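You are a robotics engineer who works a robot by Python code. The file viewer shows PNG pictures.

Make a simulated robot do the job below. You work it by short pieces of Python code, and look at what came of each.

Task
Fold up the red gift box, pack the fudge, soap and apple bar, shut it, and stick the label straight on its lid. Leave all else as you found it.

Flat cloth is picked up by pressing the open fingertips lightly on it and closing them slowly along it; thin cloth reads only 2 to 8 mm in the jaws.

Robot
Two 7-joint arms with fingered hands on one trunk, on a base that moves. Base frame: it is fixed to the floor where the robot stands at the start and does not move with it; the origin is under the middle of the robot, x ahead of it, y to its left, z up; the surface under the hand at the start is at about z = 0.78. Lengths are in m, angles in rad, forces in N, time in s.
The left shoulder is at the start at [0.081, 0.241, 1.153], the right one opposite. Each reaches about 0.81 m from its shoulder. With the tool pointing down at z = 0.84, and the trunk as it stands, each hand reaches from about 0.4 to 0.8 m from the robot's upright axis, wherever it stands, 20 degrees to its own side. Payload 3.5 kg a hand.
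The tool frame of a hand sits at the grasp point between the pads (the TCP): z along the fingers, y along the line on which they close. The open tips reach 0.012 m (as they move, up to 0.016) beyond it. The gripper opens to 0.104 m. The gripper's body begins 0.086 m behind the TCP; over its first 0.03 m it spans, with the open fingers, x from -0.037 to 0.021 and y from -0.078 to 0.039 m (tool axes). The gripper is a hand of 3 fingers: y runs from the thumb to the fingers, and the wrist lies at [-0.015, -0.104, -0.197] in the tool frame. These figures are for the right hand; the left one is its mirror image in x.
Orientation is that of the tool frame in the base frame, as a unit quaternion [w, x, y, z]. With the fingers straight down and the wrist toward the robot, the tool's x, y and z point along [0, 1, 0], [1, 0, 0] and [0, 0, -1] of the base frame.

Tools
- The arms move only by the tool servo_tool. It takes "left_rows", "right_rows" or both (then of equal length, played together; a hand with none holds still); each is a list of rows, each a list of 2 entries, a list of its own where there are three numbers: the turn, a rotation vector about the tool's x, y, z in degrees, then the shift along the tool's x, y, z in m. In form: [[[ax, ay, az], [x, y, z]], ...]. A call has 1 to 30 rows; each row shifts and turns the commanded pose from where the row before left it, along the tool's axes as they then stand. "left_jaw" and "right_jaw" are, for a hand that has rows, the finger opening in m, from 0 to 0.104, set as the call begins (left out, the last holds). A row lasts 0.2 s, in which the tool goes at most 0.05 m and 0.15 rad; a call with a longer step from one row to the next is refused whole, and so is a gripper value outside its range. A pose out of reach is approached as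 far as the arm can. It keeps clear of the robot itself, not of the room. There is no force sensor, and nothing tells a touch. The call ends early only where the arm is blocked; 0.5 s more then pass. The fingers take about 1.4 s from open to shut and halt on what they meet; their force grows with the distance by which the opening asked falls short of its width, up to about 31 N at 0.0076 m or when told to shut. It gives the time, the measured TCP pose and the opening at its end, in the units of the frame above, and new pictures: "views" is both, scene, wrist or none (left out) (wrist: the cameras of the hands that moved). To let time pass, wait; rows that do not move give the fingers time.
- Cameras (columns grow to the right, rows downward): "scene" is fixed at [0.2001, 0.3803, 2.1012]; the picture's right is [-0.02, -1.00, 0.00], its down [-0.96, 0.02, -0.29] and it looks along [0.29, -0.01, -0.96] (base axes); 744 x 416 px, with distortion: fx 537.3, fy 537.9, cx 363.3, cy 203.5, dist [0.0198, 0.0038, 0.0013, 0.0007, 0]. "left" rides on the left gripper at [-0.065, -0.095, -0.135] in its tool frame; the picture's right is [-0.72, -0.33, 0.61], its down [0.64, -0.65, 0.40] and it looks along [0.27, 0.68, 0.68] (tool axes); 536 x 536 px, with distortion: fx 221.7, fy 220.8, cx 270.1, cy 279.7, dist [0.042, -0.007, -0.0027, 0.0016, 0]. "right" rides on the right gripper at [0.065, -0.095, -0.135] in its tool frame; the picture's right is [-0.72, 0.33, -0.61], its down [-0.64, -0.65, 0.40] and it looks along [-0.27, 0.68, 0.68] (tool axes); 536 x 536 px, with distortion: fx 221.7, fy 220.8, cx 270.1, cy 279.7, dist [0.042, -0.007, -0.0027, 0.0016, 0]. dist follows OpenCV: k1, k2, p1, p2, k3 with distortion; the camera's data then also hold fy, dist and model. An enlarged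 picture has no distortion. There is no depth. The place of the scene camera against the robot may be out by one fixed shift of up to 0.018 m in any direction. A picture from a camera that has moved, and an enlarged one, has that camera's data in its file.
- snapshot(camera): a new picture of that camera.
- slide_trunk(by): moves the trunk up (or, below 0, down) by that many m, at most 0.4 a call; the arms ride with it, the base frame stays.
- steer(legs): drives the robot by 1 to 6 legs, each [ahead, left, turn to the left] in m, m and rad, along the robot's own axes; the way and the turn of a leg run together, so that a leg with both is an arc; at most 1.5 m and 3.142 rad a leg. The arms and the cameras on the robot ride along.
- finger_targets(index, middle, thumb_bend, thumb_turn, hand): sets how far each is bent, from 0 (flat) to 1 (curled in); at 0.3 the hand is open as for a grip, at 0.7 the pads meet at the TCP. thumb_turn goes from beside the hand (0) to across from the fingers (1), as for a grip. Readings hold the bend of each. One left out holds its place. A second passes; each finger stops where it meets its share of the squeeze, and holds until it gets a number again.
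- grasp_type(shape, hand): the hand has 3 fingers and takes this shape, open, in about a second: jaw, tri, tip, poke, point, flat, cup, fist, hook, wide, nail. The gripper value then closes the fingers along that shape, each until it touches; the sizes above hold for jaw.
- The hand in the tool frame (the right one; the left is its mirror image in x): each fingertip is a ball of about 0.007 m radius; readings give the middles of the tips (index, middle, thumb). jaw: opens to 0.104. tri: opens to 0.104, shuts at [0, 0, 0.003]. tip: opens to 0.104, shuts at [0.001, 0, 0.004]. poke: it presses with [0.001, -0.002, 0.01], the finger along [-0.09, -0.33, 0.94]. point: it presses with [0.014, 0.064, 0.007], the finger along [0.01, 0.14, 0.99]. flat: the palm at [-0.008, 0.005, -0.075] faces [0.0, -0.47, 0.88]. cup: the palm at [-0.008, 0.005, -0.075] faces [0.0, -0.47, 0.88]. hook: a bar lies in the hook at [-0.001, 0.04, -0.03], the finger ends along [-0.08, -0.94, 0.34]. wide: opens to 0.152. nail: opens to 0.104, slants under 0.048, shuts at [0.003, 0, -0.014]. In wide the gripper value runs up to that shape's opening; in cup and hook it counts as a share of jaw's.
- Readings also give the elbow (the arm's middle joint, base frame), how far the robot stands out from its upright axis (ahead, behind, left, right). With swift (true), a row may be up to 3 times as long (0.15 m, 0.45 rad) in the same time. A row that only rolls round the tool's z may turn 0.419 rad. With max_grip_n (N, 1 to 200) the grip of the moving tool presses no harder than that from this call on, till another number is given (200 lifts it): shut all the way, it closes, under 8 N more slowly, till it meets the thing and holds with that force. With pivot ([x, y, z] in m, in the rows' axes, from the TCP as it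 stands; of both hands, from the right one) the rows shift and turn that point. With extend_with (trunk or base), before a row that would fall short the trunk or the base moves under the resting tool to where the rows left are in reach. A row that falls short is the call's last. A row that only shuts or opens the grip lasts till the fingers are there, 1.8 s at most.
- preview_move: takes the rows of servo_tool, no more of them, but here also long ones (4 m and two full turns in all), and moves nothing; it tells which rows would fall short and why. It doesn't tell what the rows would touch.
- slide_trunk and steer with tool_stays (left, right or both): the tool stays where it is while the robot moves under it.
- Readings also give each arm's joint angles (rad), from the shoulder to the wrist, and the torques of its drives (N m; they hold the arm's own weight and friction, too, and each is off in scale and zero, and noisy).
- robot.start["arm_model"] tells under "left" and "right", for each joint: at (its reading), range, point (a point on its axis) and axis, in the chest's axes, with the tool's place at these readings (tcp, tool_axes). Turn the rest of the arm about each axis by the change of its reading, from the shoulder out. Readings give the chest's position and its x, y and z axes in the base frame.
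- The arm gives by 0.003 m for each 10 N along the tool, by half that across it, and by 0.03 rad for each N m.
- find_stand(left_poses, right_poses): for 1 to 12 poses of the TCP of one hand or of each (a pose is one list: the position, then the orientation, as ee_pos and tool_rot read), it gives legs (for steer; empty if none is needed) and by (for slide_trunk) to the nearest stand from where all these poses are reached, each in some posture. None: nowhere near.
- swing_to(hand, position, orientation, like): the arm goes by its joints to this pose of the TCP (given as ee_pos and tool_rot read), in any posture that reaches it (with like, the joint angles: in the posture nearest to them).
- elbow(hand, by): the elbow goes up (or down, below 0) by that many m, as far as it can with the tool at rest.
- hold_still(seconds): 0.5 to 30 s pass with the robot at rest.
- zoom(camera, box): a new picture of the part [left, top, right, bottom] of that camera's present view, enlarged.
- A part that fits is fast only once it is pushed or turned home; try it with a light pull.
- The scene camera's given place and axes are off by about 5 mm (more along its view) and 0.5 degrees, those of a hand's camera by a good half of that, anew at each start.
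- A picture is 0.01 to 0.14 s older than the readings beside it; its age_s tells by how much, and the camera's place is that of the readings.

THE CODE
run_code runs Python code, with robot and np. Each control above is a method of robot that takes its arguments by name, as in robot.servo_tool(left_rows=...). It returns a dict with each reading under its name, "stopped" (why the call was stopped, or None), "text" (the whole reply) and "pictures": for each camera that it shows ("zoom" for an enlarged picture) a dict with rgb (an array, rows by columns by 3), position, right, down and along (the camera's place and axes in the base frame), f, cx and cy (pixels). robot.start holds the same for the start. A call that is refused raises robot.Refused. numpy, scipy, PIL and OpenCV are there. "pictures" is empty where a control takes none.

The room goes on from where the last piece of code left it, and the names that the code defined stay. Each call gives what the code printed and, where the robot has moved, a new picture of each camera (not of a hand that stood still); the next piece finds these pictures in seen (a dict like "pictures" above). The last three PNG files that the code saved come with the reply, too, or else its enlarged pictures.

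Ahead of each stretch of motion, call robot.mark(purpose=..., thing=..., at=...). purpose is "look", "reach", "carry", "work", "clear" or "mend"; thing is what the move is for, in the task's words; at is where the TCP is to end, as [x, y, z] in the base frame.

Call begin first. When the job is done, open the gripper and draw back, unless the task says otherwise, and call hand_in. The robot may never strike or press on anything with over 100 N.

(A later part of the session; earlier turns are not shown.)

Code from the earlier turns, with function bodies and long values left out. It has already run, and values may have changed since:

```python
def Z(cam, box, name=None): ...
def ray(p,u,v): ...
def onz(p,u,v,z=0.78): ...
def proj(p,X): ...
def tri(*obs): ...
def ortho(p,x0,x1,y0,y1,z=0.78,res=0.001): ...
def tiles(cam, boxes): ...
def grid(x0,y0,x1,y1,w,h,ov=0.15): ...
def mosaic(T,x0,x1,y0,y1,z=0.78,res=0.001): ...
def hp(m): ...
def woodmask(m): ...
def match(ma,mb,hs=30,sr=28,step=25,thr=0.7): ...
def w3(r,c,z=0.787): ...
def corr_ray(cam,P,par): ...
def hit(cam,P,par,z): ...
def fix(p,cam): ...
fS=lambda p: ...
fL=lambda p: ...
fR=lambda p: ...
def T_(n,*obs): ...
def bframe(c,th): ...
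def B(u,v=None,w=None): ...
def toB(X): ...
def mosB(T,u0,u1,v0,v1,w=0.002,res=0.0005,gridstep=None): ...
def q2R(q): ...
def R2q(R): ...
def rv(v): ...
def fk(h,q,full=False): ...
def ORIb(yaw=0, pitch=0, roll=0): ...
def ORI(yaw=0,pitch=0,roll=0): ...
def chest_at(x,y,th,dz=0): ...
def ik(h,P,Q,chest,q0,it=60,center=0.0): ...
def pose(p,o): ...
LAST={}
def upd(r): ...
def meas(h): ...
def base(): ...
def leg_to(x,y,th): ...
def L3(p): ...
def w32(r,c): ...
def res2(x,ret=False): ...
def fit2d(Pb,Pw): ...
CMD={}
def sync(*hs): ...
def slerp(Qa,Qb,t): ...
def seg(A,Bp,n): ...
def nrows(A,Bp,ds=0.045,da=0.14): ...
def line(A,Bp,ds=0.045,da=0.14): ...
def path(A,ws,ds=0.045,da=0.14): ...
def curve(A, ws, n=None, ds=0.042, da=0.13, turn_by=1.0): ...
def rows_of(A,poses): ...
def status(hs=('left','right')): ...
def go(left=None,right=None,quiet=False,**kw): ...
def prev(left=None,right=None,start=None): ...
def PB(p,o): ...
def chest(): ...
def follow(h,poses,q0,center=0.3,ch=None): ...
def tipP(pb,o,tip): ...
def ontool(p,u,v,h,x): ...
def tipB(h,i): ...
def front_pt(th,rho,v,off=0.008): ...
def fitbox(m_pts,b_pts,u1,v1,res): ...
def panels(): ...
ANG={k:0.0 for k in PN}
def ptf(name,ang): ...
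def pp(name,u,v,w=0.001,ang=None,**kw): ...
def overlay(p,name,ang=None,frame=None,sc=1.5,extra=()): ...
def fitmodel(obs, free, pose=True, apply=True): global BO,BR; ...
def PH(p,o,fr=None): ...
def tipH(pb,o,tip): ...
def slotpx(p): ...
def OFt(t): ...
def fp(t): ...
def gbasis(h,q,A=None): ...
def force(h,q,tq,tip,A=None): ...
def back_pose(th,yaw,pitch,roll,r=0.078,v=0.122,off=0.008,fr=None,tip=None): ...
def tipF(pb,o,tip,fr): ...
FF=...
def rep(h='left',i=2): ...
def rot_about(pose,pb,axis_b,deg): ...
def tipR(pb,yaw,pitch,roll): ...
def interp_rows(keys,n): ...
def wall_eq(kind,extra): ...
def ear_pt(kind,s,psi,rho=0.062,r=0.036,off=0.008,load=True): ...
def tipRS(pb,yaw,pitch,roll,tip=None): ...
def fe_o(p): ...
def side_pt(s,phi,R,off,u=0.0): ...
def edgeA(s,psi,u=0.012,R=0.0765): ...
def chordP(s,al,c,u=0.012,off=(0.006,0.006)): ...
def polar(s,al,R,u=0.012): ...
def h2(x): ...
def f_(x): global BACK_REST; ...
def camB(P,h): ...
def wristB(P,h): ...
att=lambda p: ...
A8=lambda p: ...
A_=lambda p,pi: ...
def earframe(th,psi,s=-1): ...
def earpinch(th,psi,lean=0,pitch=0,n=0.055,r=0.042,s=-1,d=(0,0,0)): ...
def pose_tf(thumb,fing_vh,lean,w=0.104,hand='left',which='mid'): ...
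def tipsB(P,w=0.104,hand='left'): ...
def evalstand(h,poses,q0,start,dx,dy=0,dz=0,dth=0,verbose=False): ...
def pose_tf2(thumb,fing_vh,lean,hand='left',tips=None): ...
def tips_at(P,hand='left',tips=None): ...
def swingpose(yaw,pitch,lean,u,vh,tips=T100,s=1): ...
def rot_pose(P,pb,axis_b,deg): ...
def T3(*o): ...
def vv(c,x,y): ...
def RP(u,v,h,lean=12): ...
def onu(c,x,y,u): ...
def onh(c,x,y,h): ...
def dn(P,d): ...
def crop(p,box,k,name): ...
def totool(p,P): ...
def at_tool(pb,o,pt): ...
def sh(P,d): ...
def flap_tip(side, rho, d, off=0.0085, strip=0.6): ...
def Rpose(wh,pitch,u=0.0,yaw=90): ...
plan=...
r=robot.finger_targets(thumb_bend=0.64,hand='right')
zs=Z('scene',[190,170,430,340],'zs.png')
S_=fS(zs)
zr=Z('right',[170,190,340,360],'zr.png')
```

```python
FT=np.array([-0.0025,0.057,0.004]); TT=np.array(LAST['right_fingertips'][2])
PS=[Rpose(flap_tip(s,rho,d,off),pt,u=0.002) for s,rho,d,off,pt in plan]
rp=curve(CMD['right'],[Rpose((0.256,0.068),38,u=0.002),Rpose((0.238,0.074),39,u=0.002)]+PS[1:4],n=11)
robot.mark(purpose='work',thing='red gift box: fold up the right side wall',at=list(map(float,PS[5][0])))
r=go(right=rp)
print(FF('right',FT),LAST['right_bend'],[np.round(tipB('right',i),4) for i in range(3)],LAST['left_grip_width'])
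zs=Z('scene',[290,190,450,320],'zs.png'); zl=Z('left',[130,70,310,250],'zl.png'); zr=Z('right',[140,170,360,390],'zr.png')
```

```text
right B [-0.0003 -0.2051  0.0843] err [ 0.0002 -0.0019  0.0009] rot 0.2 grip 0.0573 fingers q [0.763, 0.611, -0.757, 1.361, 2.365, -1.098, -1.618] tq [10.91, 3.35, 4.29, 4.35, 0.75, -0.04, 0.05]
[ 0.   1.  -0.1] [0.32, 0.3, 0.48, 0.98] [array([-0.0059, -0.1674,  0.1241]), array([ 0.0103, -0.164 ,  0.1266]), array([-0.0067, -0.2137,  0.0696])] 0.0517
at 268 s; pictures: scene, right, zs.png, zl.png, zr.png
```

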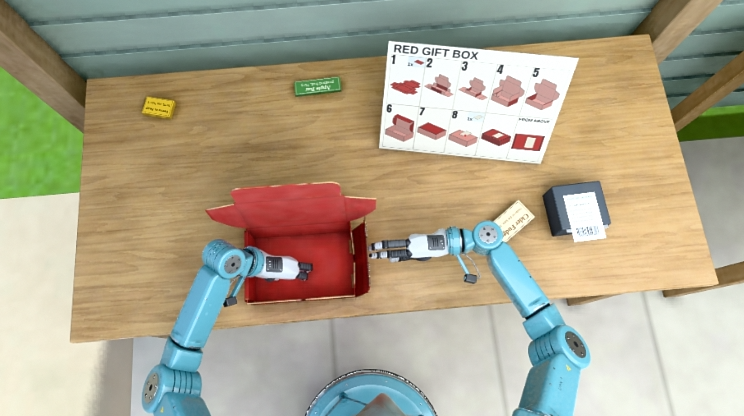

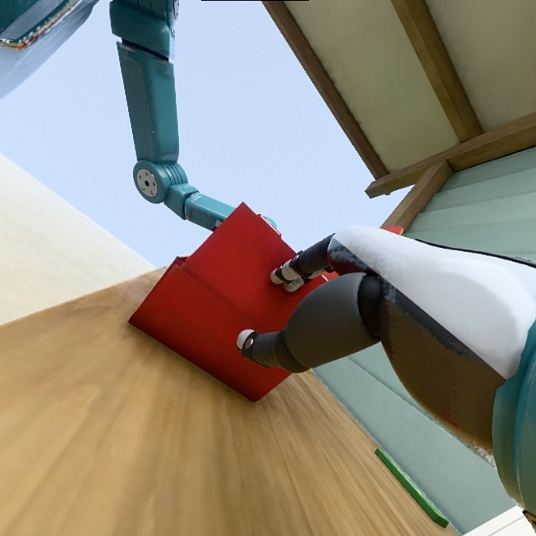

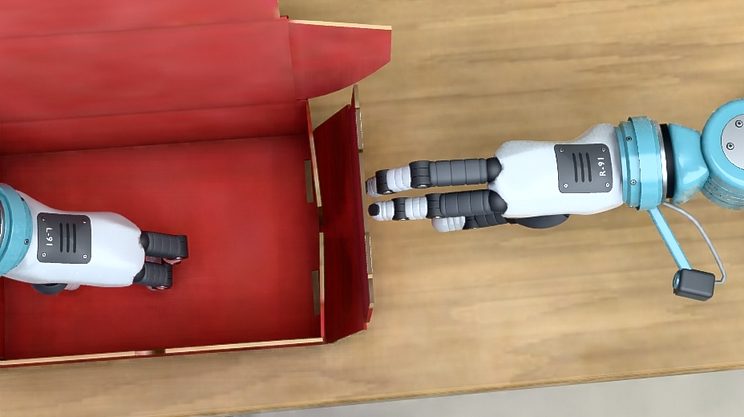

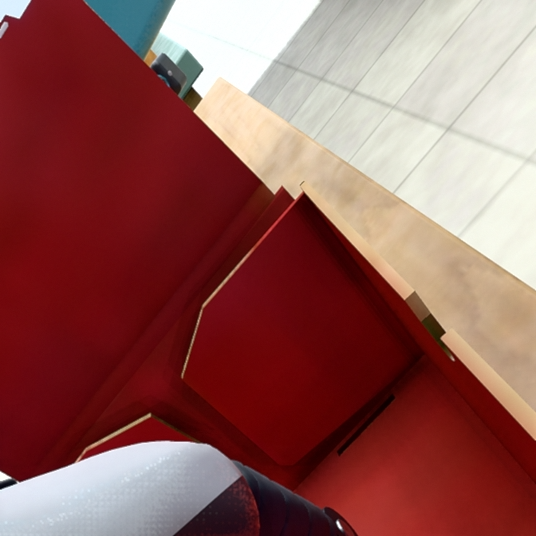

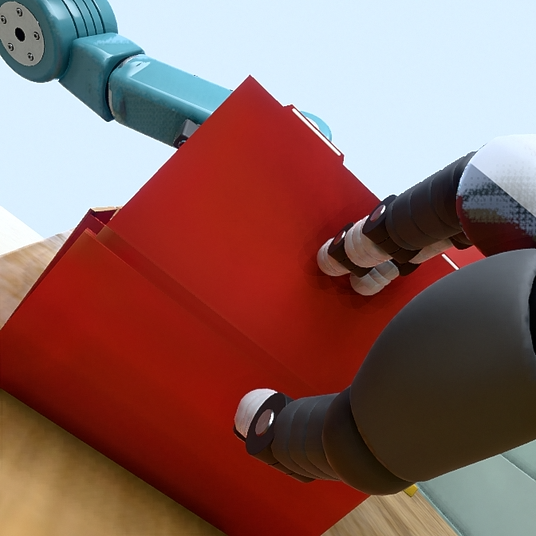

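```python
D=np.linalg.norm((FT-TT)[1:])
def Rp2(rho,d,tw,u=0.002):
    wh=flap_tip(90,rho,d); pt=np.degrees(np.arccos(min(1,(tw-wh[0])/D)))
    return Rpose(wh,pt,u=u),pt,wh
W=[Rpose(flap_tip(78,32,0.043),54,u=0.002),Rpose(flap_tip(90,40,0.040),57,u=0.002)]
for a in [(60,0.038,0.139),(78,0.042,0.137),(95,0.048,0.136),(110,0.054,0.1355),(124,0.060,0.135)]:
    P,pt,wh=Rp2(*a); W.append(P); print(a,round(pt,1),np.round(wh,3),np.round(toB(P[0]+P[1]@TT),4))
rp=curve(CMD['right'],W[:5],n=11)
print(robot.preview_move(right_rows=rows_of(CMD['right'],rp))['text'][:200])
robot.mark(purpose='work',thing='red gift box: roll the right inner wall over the ears',at=list(map(float,W[4][0])))
r=go(right=rp)
print(FF('right',FT),LAST['right_bend'],[np.round(tipB('right',i),4) for i in range(3)],LAST['left_grip_width'])
zs=Z('scene',[290,190,450,320],'zs.png'); zl=Z('left',[130,70,310,250],'zl.png'); zr=Z('right',[140,170,360,390],'zr.png')
```

```text
(60, 0.038, 0.139) 52.7 [0.094 0.113] [-0.0069 -0.1399  0.0546]
(78, 0.042, 0.137) 42.9 [0.083 0.103] [-0.0069 -0.1377  0.0536]
(95, 0.048, 0.136) 31.4 [0.073 0.09 ] [-0.0069 -0.1366  0.0524]
(110, 0.054, 0.1355) 22.7 [0.067 0.075] [-0.0069 -0.1359  0.0473]
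(124, 0.06, 0.135) 21.0 [0.066 0.058] [-0.0069 -0.1354  0.0329]
every row is in reach
right fingertips at the last pose, as now bent (base frame): [[0.422, 0.444, 0.871], [0.438, 0.448, 0.873], [0.424, 0.382, 0.835]]
right B [ 0.0001 -0.1249  0.0657] err [ 0.0006 -0.0011  0.0021] rot 0.5 grip 0.0586 fingers q [1.009, 0.539, -1.094, 1.482, 2.026, -0.815, -1.218] tq [11.49, 0.15, 4.0, 2.97, 0.22, 0.24, 0.03]
[ 0.7  3.4 -3.1] [0.31, 0.3, 0.48, 0.98] [array([-0.0049, -0.0742,  0.0927]), array([ 0.0119, -0.0722,  0.0946]), array([-0.0064, -0.1376,  0.0544])] 0.0514
at 271 s; pictures: scene, right, zs.png, zl.png, zr.png
```

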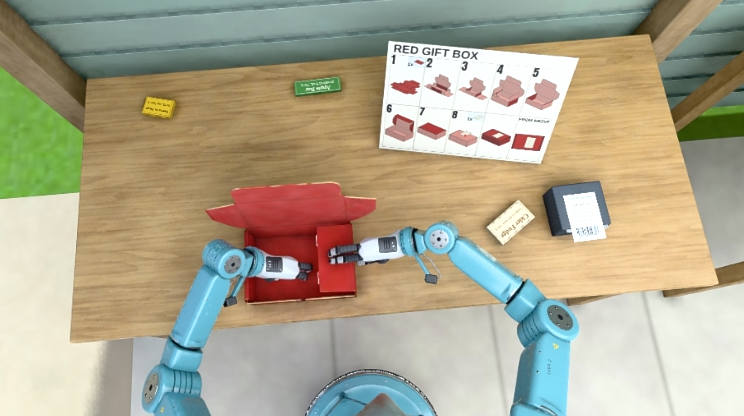

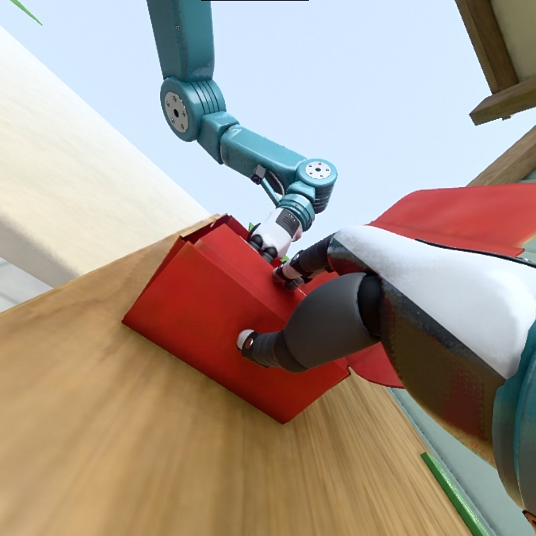

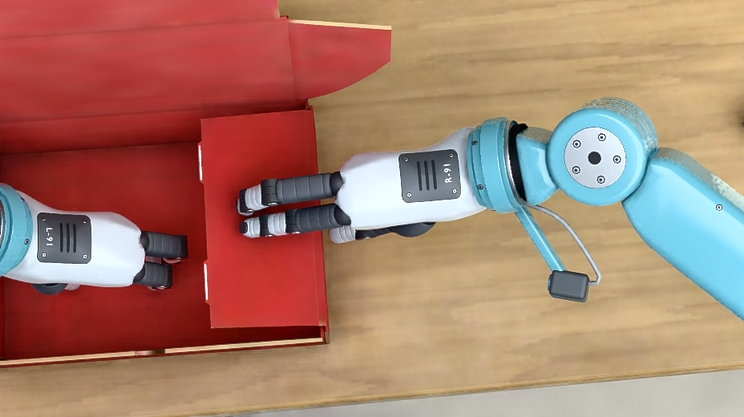

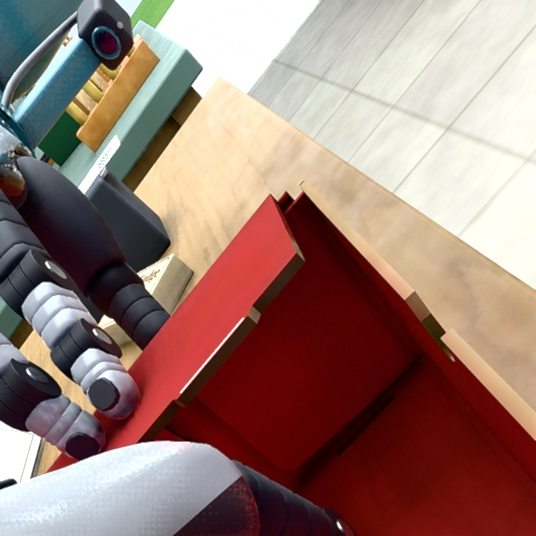

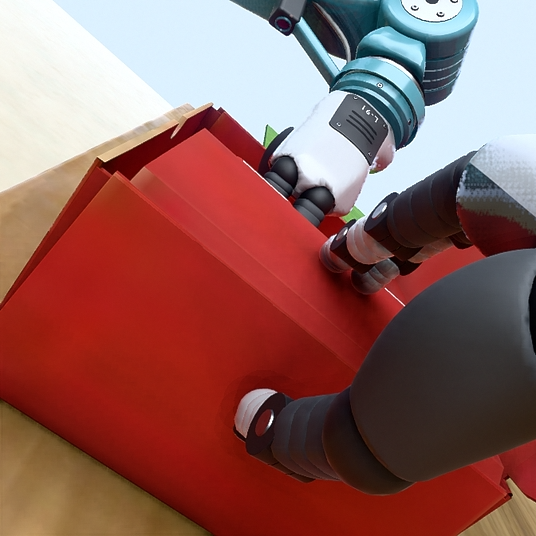

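```python
rp=curve(CMD['right'],W[5:7],n=4)
r=go(right=rp)
print(FF('right',FT),LAST['right_bend'],[np.round(tipB('right',i),4) for i in range(3)])
r=robot.finger_targets(index=0.5,middle=0.5,hand='right'); upd(r)
print(LAST['t'],FF('right',FT),LAST['right_bend'],LAST['right_fingertips'],[np.round(tipB('right',i),4) for i in range(3)])
zs=Z('scene',[290,190,450,320],'zs.png'); zl=Z('left',[170,100,320,250],'zl.png'); zr=Z('right',[120,170,340,390],'zr.png')
```

```text
right B [-0.0016 -0.1203  0.0447] err [-0.0011  0.0005  0.0031] rot 0.4 grip 0.0595 fingers q [1.115, 0.51, -1.23, 1.487, 1.838, -0.803, -1.004] tq [12.03, 0.47, 4.55, 2.97, 0.17, 0.03, 0.0]
[-0.2  0.9 -2.4] [0.3, 0.3, 0.48, 0.98] [array([-0.0071, -0.065 ,  0.0629]), array([ 0.0104, -0.0632,  0.0633]), array([-0.0081, -0.1349,  0.0359])]
273.1 [-0.7 -1.8 -0. ] [0.32, 0.58, 0.52, 0.98] [[0.006, 0.056, 0.0041], [-0.0094, 0.0226, 0.0021], [0.0052, -0.0151, 0.0032]] [array([-0.0077, -0.0658,  0.0596]), array([ 0.0078, -0.0977,  0.0495]), array([-0.0068, -0.1325,  0.035 ])]
at 273 s; pictures: scene, right, zs.png, zl.png, zr.png
```

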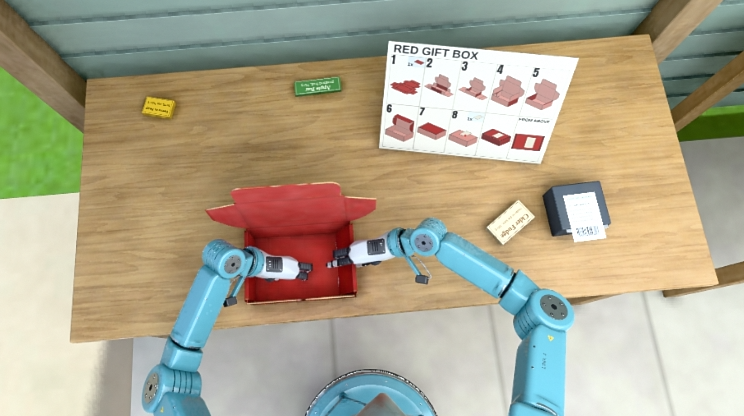

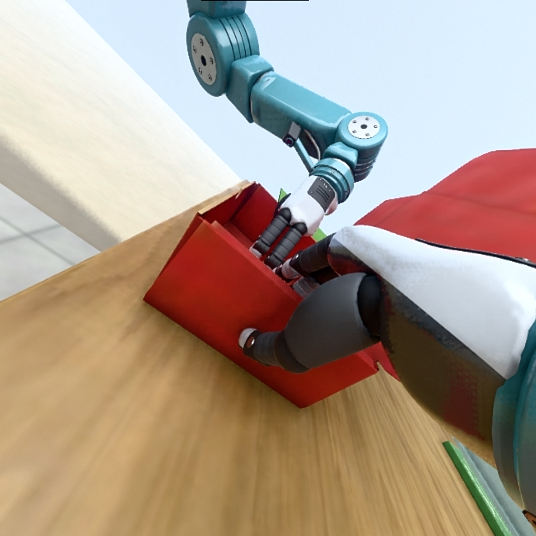

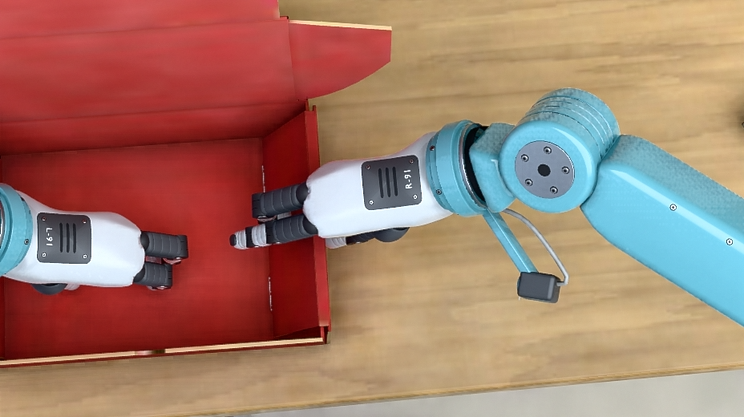

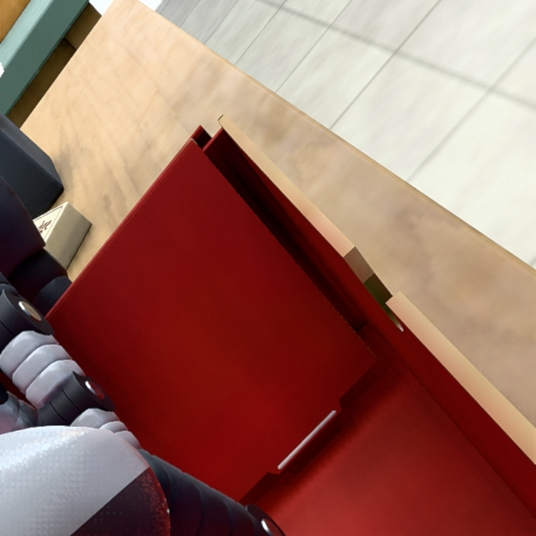

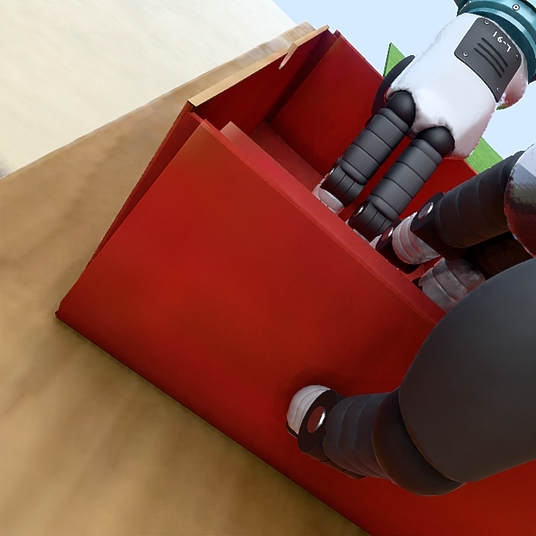

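```python
Pf=PB((0.0,-0.1225,0.027),(90,8,0))
rp=seg(CMD['right'],Pf,4)+[Pf]
robot.mark(purpose='work',thing='red gift box: press the right inner wall out against the ears',at=list(map(float,Pf[0])))
r=go(right=rp,right_jaw=0.0,max_grip_n=20)
print(LAST['t'],FF('right',FT),LAST['right_bend'],LAST['right_fingertips'],[np.round(tipB('right',i),4) for i in range(3)])
zs=Z('scene',[290,190,450,320],'zs.png'); zl=Z('left',[190,110,310,230],'zl.png'); zr=Z('right',[150,170,270,290],'zr.png')
```

```text
right B [-0.0003 -0.1229  0.0274] err [-0.0003 -0.0004  0.0004] rot 0.1 grip 0.0451 jaw q [1.26, 0.452, -1.398, 1.477, 1.658, -0.846, -0.764] tq [13.33, -1.54, 6.6, 2.7, 0.65, 0.71, 0.08]
274.5 [0.3 2.5 0.3] [0.46, 0.57, 0.64, 1.0] [[0.0051, 0.0344, 0.007], [-0.0111, 0.0248, 0.0028], [0.001, -0.0072, 0.0003]] [array([-0.0054, -0.0879,  0.0252]), array([ 0.0108, -0.098 ,  0.0281]), array([-0.0012, -0.13  ,  0.0261])]
at 275 s; pictures: scene, right, zs.png, zl.png, zr.png
```

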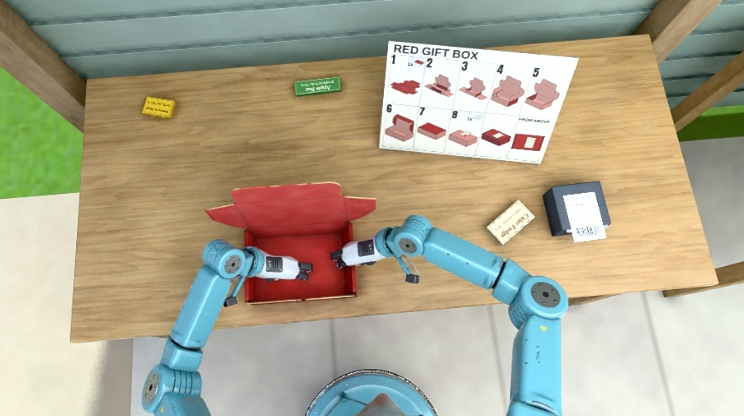

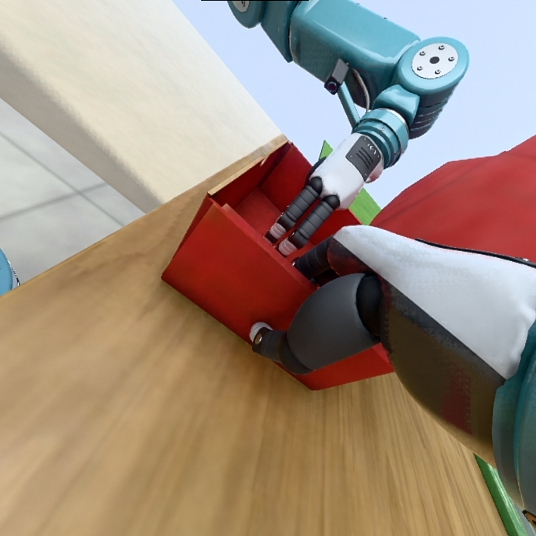

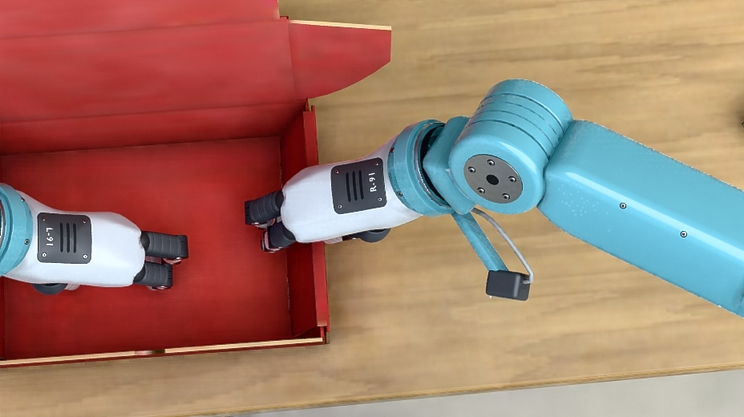

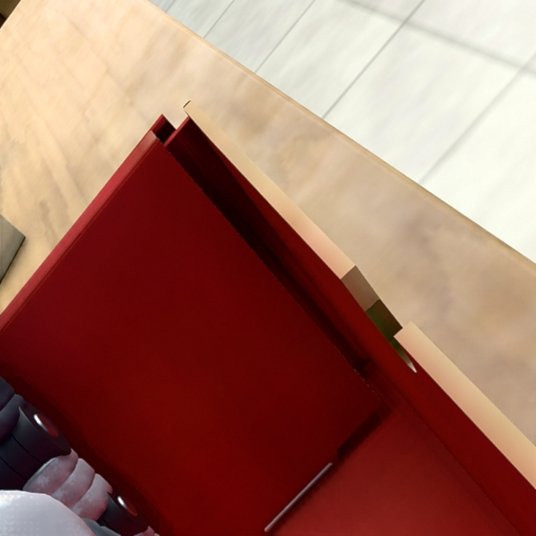

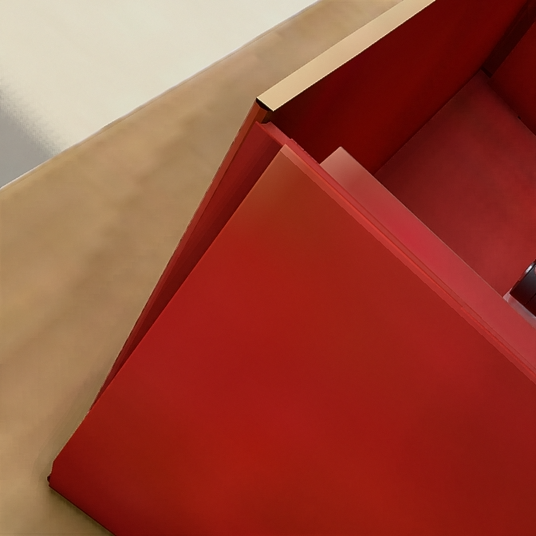

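```python
r=go(right=[Pf],right_jaw=0.0,max_grip_n=200)
print(LAST['t'],FF('right',FT),LAST['right_bend'],LAST['right_fingertips'],[np.round(tipB('right',i),4) for i in range(3)])
zs=Z('scene',[290,190,450,320],'zs.png'); zl=Z('left',[190,110,310,230],'zl.png'); zr=Z('right',[190,170,270,250],'zr.png')
```

```text
right B [ 0.0003 -0.1245  0.0282] err [ 0.0003 -0.002   0.0012] rot 0.3 grip 0.0162 jaw q [1.26, 0.456, -1.396, 1.477, 1.662, -0.85, -0.77] tq [12.82, -3.71, 6.31, 3.68, 1.01, 1.28, 0.2]
275.3 [ 0.3  7.9 -1.1] [0.63, 0.63, 0.76, 1.0] [[0.0048, 0.0178, 0.0024], [-0.0098, 0.0158, 0.0043], [0.0009, -0.0011, -0.0003]] [array([-0.0046, -0.1065,  0.0282]), array([ 0.01  , -0.1082,  0.0261]), array([-0.0006, -0.1256,  0.0283])]
at 275 s; pictures: scene, right, zs.png, zl.png, zr.png
```

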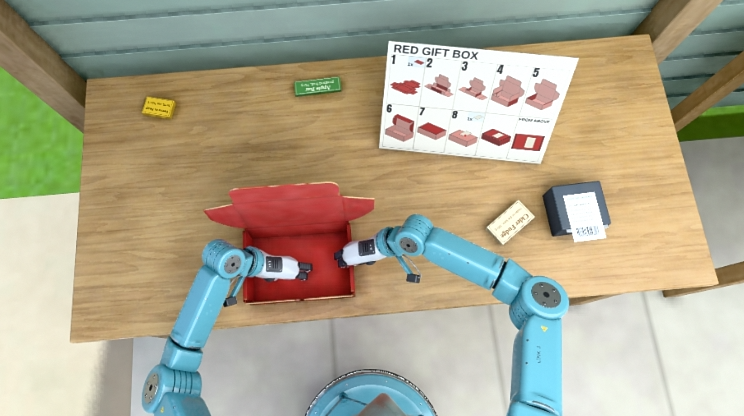

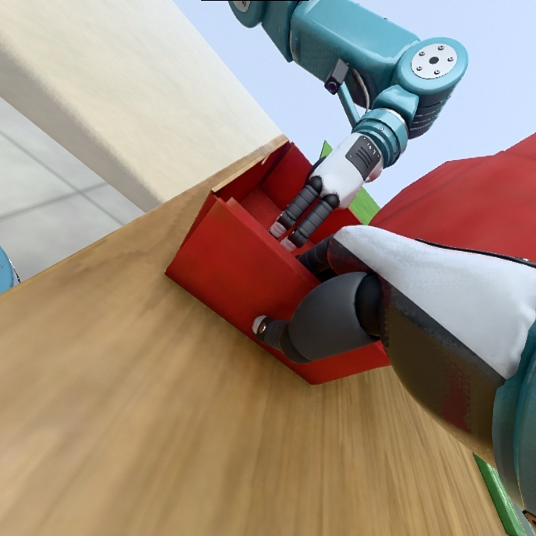

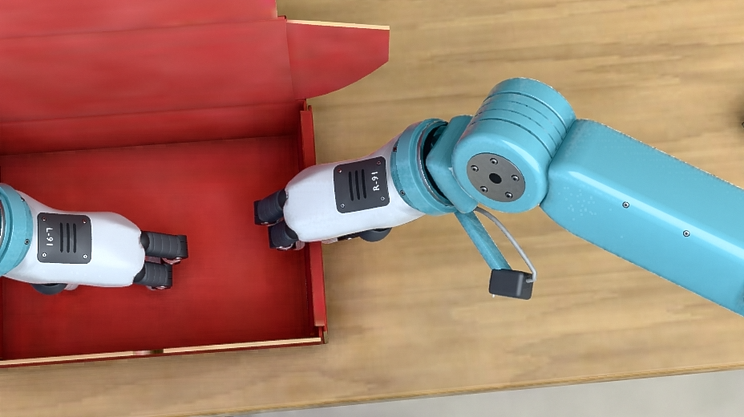

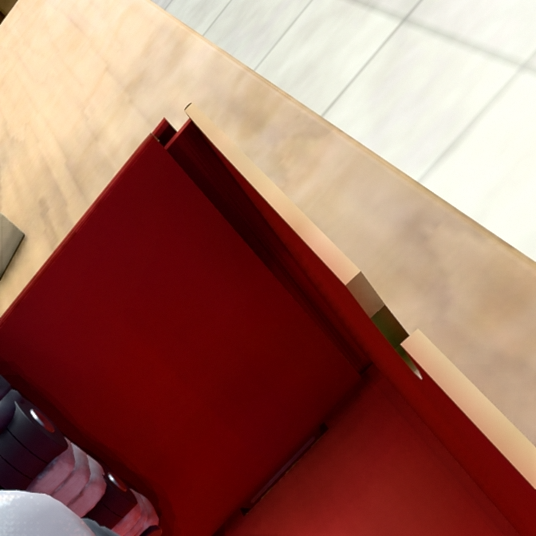

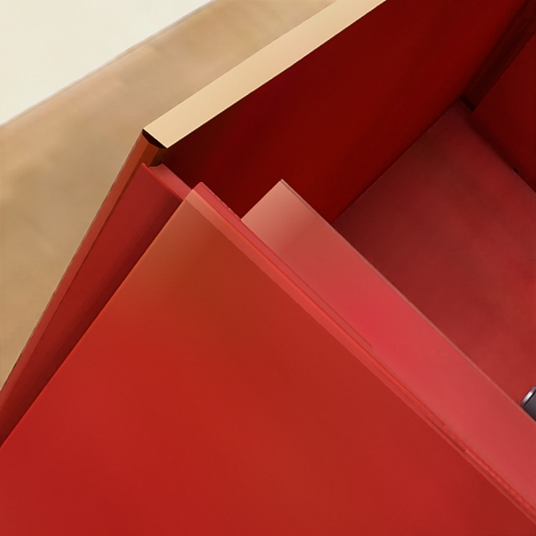

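```python
Rb=fR(zr)
for u in (-0.073,-0.075):
    a=onu(Rb,241,219,u); b=onu(Rb,282,180,u)
    print(u,a,b,'tilt',np.degrees(np.arctan2(b[2]-a[2],b[1]-a[1])),'len',np.linalg.norm(a-b))
zt=Z('left',[225,190,285,240],'zt.png'); crop(zt,(0,0,zt['rgb'].shape[1],zt['rgb'].shape[0]),2,'c1.png')
zu=Z('left',[205,120,255,170],'zu.png')
print('ridge',T3((Rb,282,180),(fL(zl),152,132)))
```

```text
-0.073 [-0.073  -0.126   0.0843] [-0.073  -0.1194  0.0858] tilt 12.804266065286772 len 0.006768308503607082
-0.075 [-0.075  -0.1056  0.0725] [-0.075  -0.0978  0.0743] tilt 12.994616791916572 len 0.008004998438475804
ridge [-0.0758 -0.1143  0.0833]
at 275 s; pictures: zt.png, c1.png, zu.png
```

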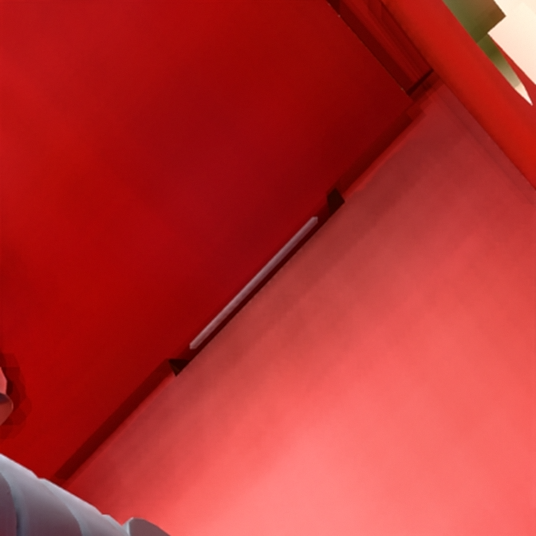

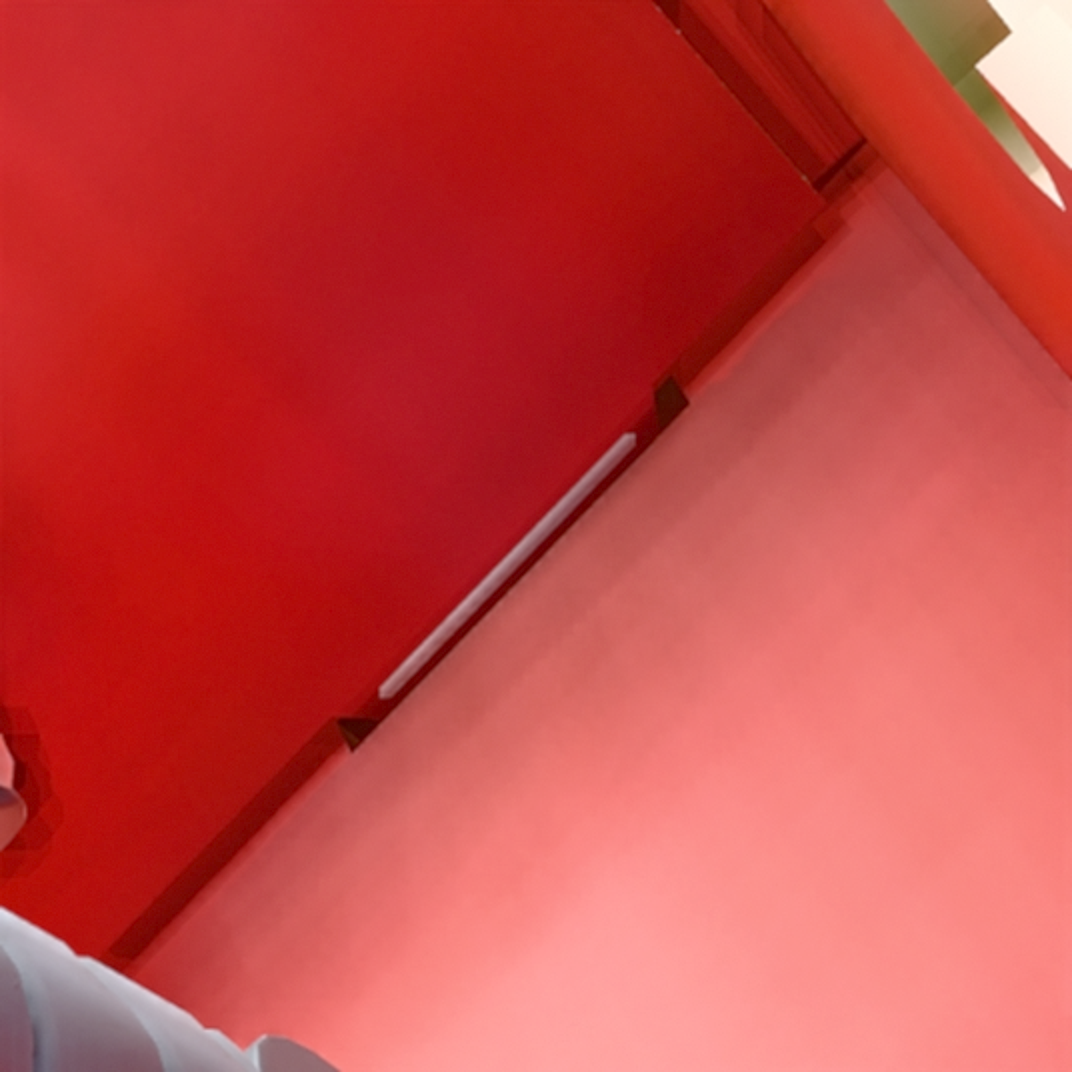

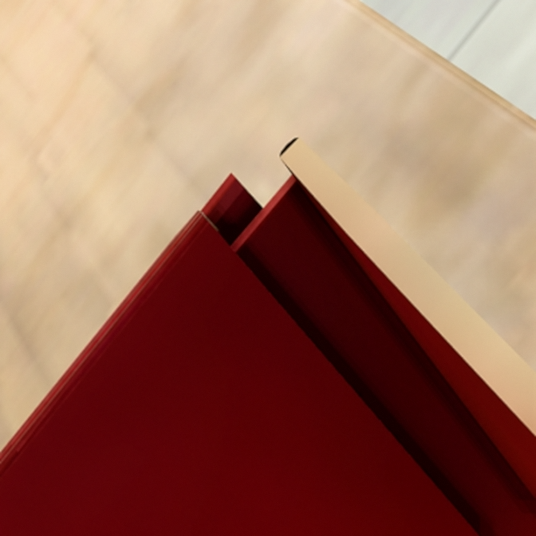

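```python
barL=(0.002,0.006,-0.0305)
Lmid=PB((-0.042,-0.035,0.085),(-90,10,0))
lp=curve(CMD['left'],[PB((-0.021,0.036,0.03),(-90,0,0)),Lmid],n=5)
Pf2=sh(Pf,(0,-0.0035,0))
robot.mark(purpose='reach',thing='red gift box: top of the right inner wall',at=list(map(float,at_tool((-0.054,-0.1135,0.1),(-90,20,0),barL)[0])))
r=go(left=lp,right=[Pf2]*len(lp),max_grip_n=12)
r=robot.finger_targets(index=1.0,middle=1.0,thumb_bend=0.35,hand='left'); upd(r)
print(LAST['t'],LAST['left_bend'],LAST['left_fingertips'])
Hl=at_tool((-0.054,-0.1135,0.112),(-90,20,0),barL)
print(np.round(toB(Hl[0]),4),FF('right',FT))
```

```text
left B [-0.0435 -0.0337  0.0858] err [-0.0015  0.0013  0.0008] rot 0.3 grip 0.0577 jaw q [0.752, 0.504, -0.538, 1.82, 1.401, -1.471, -0.806] tq [9.73, 1.77, 3.98, 2.58, 0.63, 0.47, 0.04]
right B [ 0.0002 -0.1247  0.028 ] err [0.0002 0.0013 0.001 ] rot 0.4 grip 0.0135 jaw q [1.258, 0.463, -1.393, 1.485, 1.663, -0.848, -0.77] tq [12.56, 1.46, 4.87, 2.0, 0.05, 0.13, 0.07]
278.2 [0.71, 0.71, 0.36, 1.0] [[-0.0076, 0.0098, -0.0002], [0.0104, 0.0117, -0.0022], [0.0025, -0.0528, 0.0024]]
[-0.056  -0.1183  0.0813] [ 1.4  0.9 -3.7]
at 278 s; pictures: scene, left
```

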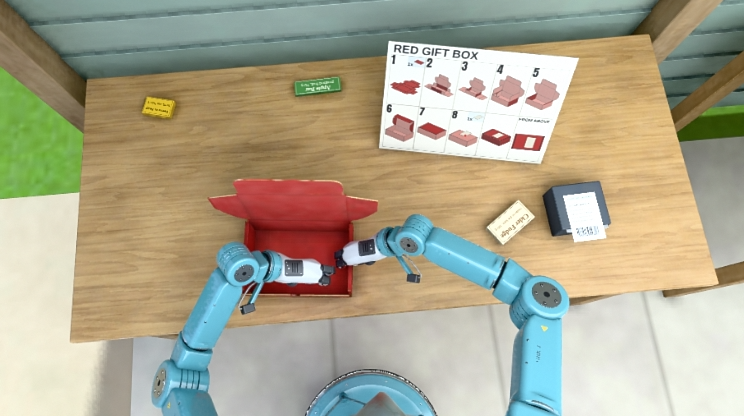

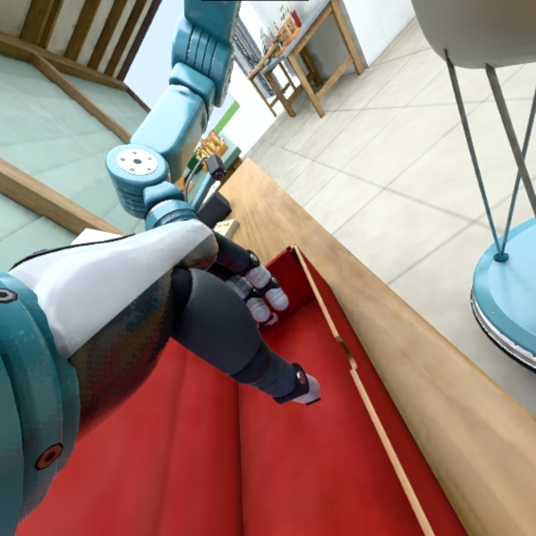

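```python
zs=Z('scene',[190,170,430,340],'zs.png'); S_=fS(zs)
zl=Z('left',[250,220,380,350],'zl.png')
```

```text
at 278 s; pictures: zs.png, zl.png
```

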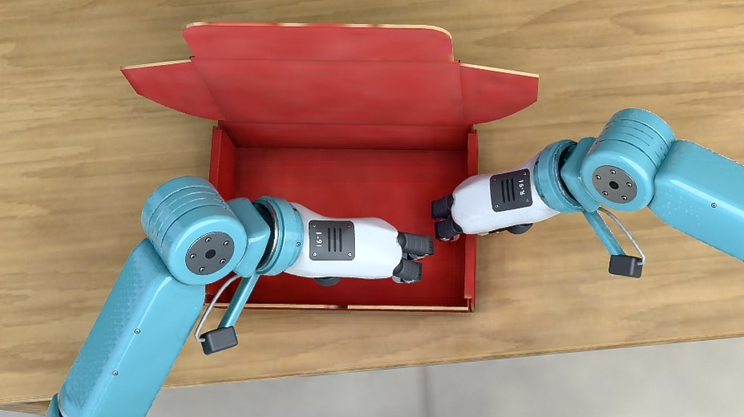

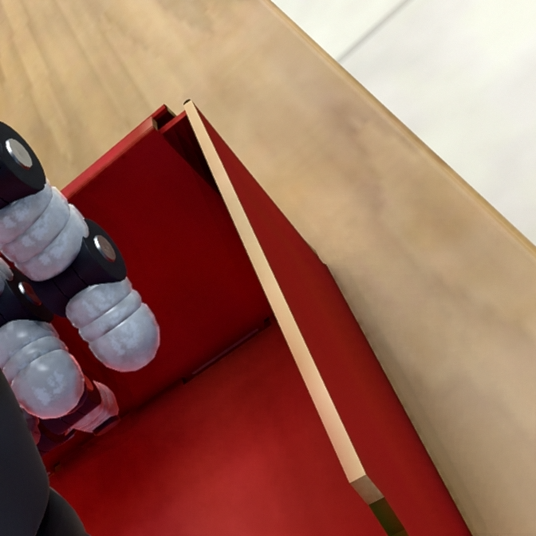

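```python
ANG.update(sideR=90,stripR=85,inR=95,feR=90,beR=90)
obs=[(S_,121,68,'dustL',0.288,0.1837,0.001),(S_,539,76,'dustR',0.288,-0.1837,0.001),
     (S_,213,126,'sideL',0.0825,0.2043,-0.001),(S_,477,130,'sideR',0.0825,-0.2043,-0.001),(S_,474,306,'sideR',-0.0825,-0.2043,-0.001),
     (S_,469,309,'front',-0.1595,-0.123,0.0),(S_,236,147,'base',0.0815,0.117,0.001),(S_,467,151,'base',0.0815,-0.117,0.001)]
fitmodel(obs,['front','back'])
zt=Z('left',[280,285,325,325],'zt.png'); zu=Z('left',[270,230,310,270],'zu.png'); zr=Z('right',[190,170,270,250],'zr.png')
```

```text
shift [0.0106 0.0052] turn -5.02 {'front': 86.8, 'back': 85.1} res mm [0.8 0.7 1.3 1.  2.8 0.8 2.9 0.8]
BO [0.435  0.5238 0.781 ] heading -2.41
at 278 s; pictures: zt.png, zu.png, zr.png
```

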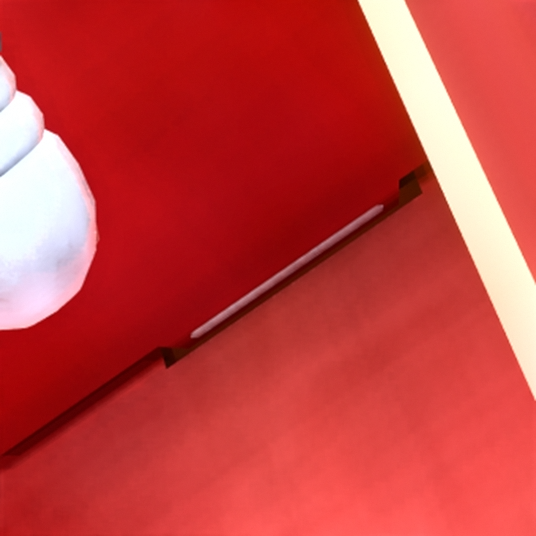

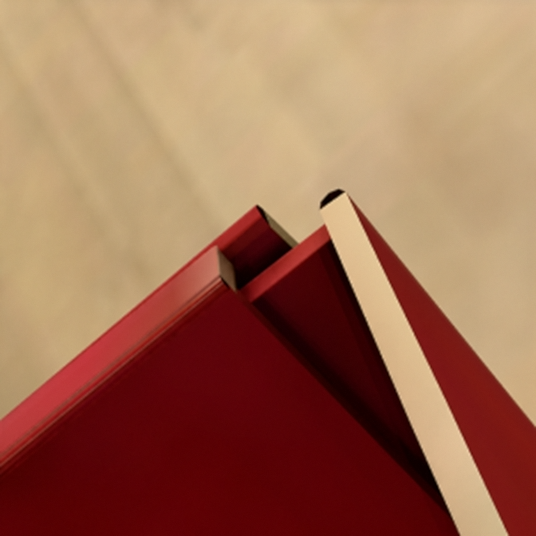

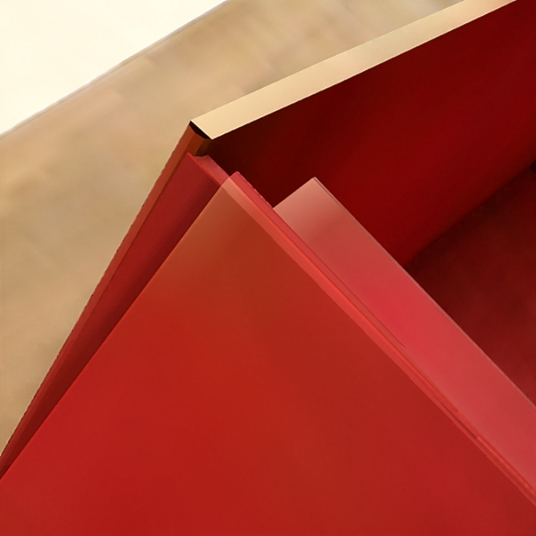

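```python
print('ridge',T3((fL(zu),221,279),(fR(zr),317,177))); status()
Hl=at_tool((-0.054,-0.1165,0.118),(-86,20,0),barL)
Hm=at_tool((-0.052,-0.075,0.125),(-86,17,0),barL)
r=go(left=seg(CMD['left'],Hm,4))
print(LAST['t'],LAST['left_bend'],LAST['left_fingertips'])
```

```text
ridge [-0.0759 -0.1173  0.0818]
left B [-0.0504 -0.043   0.0854] err [-0.0015  0.0016  0.0004] rot 0.3 grip 0.0488 fingers q [0.752, 0.504, -0.536, 1.819, 1.401, -1.471, -0.808] tq [10.15, 1.85, 3.53, 3.08, 0.52, 0.36, 0.07]
right B [ 0.0008 -0.1303  0.028 ] err [-0.      0.0013  0.001 ] rot 0.4 grip 0.0136 jaw q [1.258, 0.463, -1.393, 1.485, 1.663, -0.848, -0.77] tq [12.03, 0.75, 4.82, 1.58, -0.11, 0.22, 0.06]
left B [-0.0539 -0.0779  0.0954] err [-0.0001  0.0004  0.0013] rot 0.1 grip 0.0286 fingers q [0.721, 0.449, -0.525, 1.824, 1.436, -1.414, -0.829] tq [10.0, 1.15, 3.63, 2.89, 0.58, 0.38, 0.03]
279.6 [0.82, 0.83, 0.36, 1.0] [[-0.003, -0.0164, -0.0189], [0.0099, -0.0116, -0.0241], [0.0025, -0.0528, 0.0024]]
at 280 s; pictures: scene, left
```

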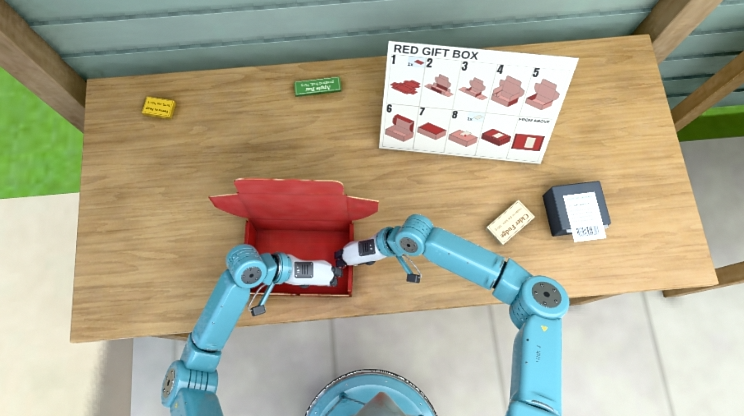

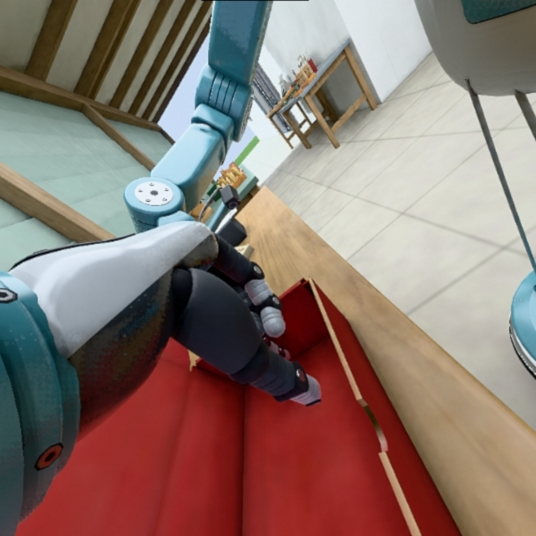

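```python
Hl=at_tool((-0.055,-0.1165,0.108),(-86,20,0),barL)
r=go(left=curve(CMD['left'],[at_tool((-0.055,-0.108,0.120),(-86,20,0),barL),Hl],n=5),max_grip_n=200)
print(LAST['t'],LAST['left_bend'],LAST['left_fingertips'],[np.round(tipB('left',i),4) for i in range(3)],LAST['right_grip_width'])
zr=Z('right',[190,130,330,270],'zr.png'); zl=Z('left',[230,240,350,360],'zl.png')
```

```text
left B [-0.0578 -0.1227  0.0772] err [-0.0012 -0.0013 -0.0001] rot 0.2 grip 0.0478 fingers q [0.682, 0.368, -0.576, 1.796, 1.382, -1.332, -0.845] tq [9.45, 0.07, 2.83, 3.68, 0.49, 0.52, 0.11]
281.1 [0.93, 1.0, 0.35, 1.0] [[-0.0045, -0.0149, -0.0457], [0.0095, -0.007, -0.0574], [0.0025, -0.0528, 0.0024]] [array([-0.0644, -0.0934,  0.115 ]), array([-0.0502, -0.0958,  0.1287]), array([-0.0587, -0.0739,  0.0567])] 0.0137
at 281 s; pictures: scene, left, zr.png, zl.png
```

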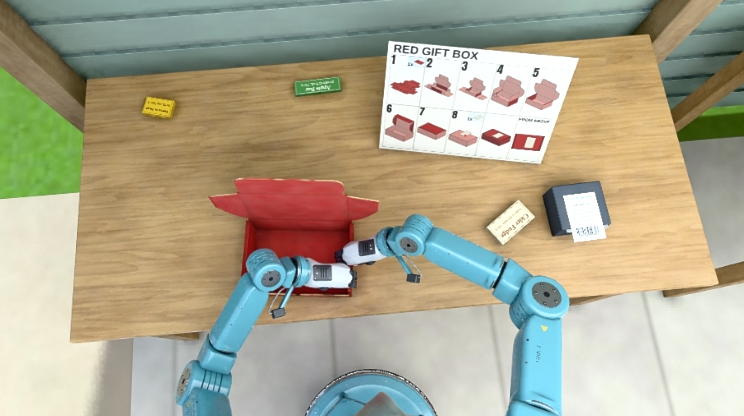

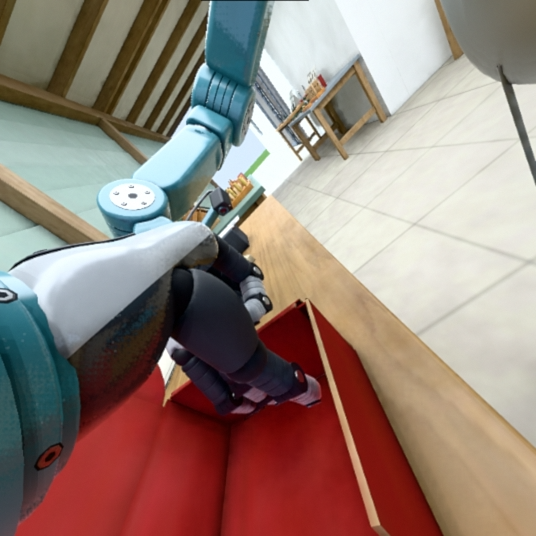

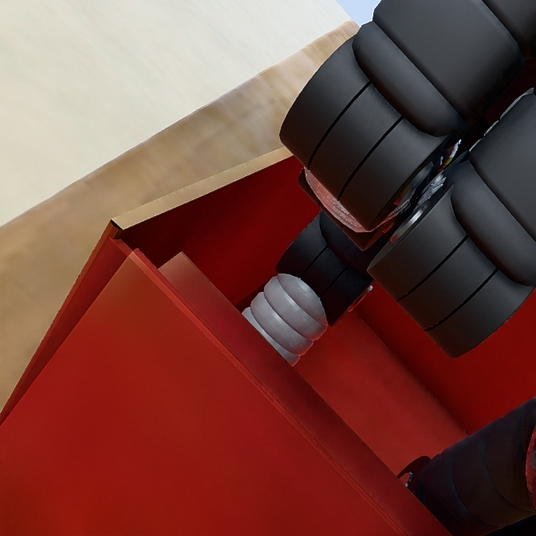

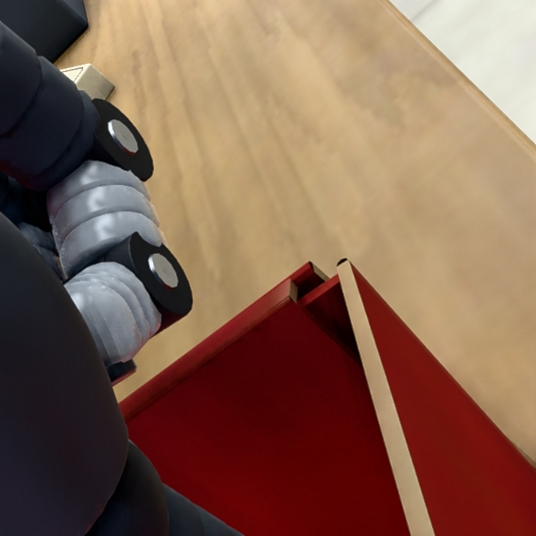

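```python
Hl=(CMD['left'][0].copy(),CMD['left'][1].copy())
robot.mark(purpose='work',thing='red gift box: press right inner wall down into its slots',at=list(map(float,sh(Hl,(0,0,-0.025))[0])))
r=go(left=[sh(Hl,(0.001,-0.001,-0.011)),sh(Hl,(0.002,-0.002,-0.021)),sh(Hl,(0.002,-0.002,-0.028)),sh(Hl,(0.002,-0.002,-0.035)),sh(Hl,(0.002,-0.002,-0.041))])
print(FF('left',(0,0.005,-0.03)),LAST['left_bend'],FF('right',FT))
zl=Z('left',[225,240,325,400],'zl.png'); zu=Z('left',[255,265,305,315],'zu.png'); zr=Z('right',[190,130,330,270],'zr.png')
```

```text
left B [-0.055  -0.1232  0.0505] err [-0.0003  0.0002  0.0142] rot 1.5 grip 0.0627 fingers q [0.644, 0.36, -0.59, 1.737, 1.374, -1.279, -0.942] tq [-0.16, 5.06, -2.08, -4.01, -3.51, -1.46, -0.09]
[  4.1  -2.2 -28.8] [1.0, 1.0, 0.35, 1.0] [-1.1  0.3 -0.5]
at 283 s; pictures: scene, left, zl.png, zu.png, zr.png
```

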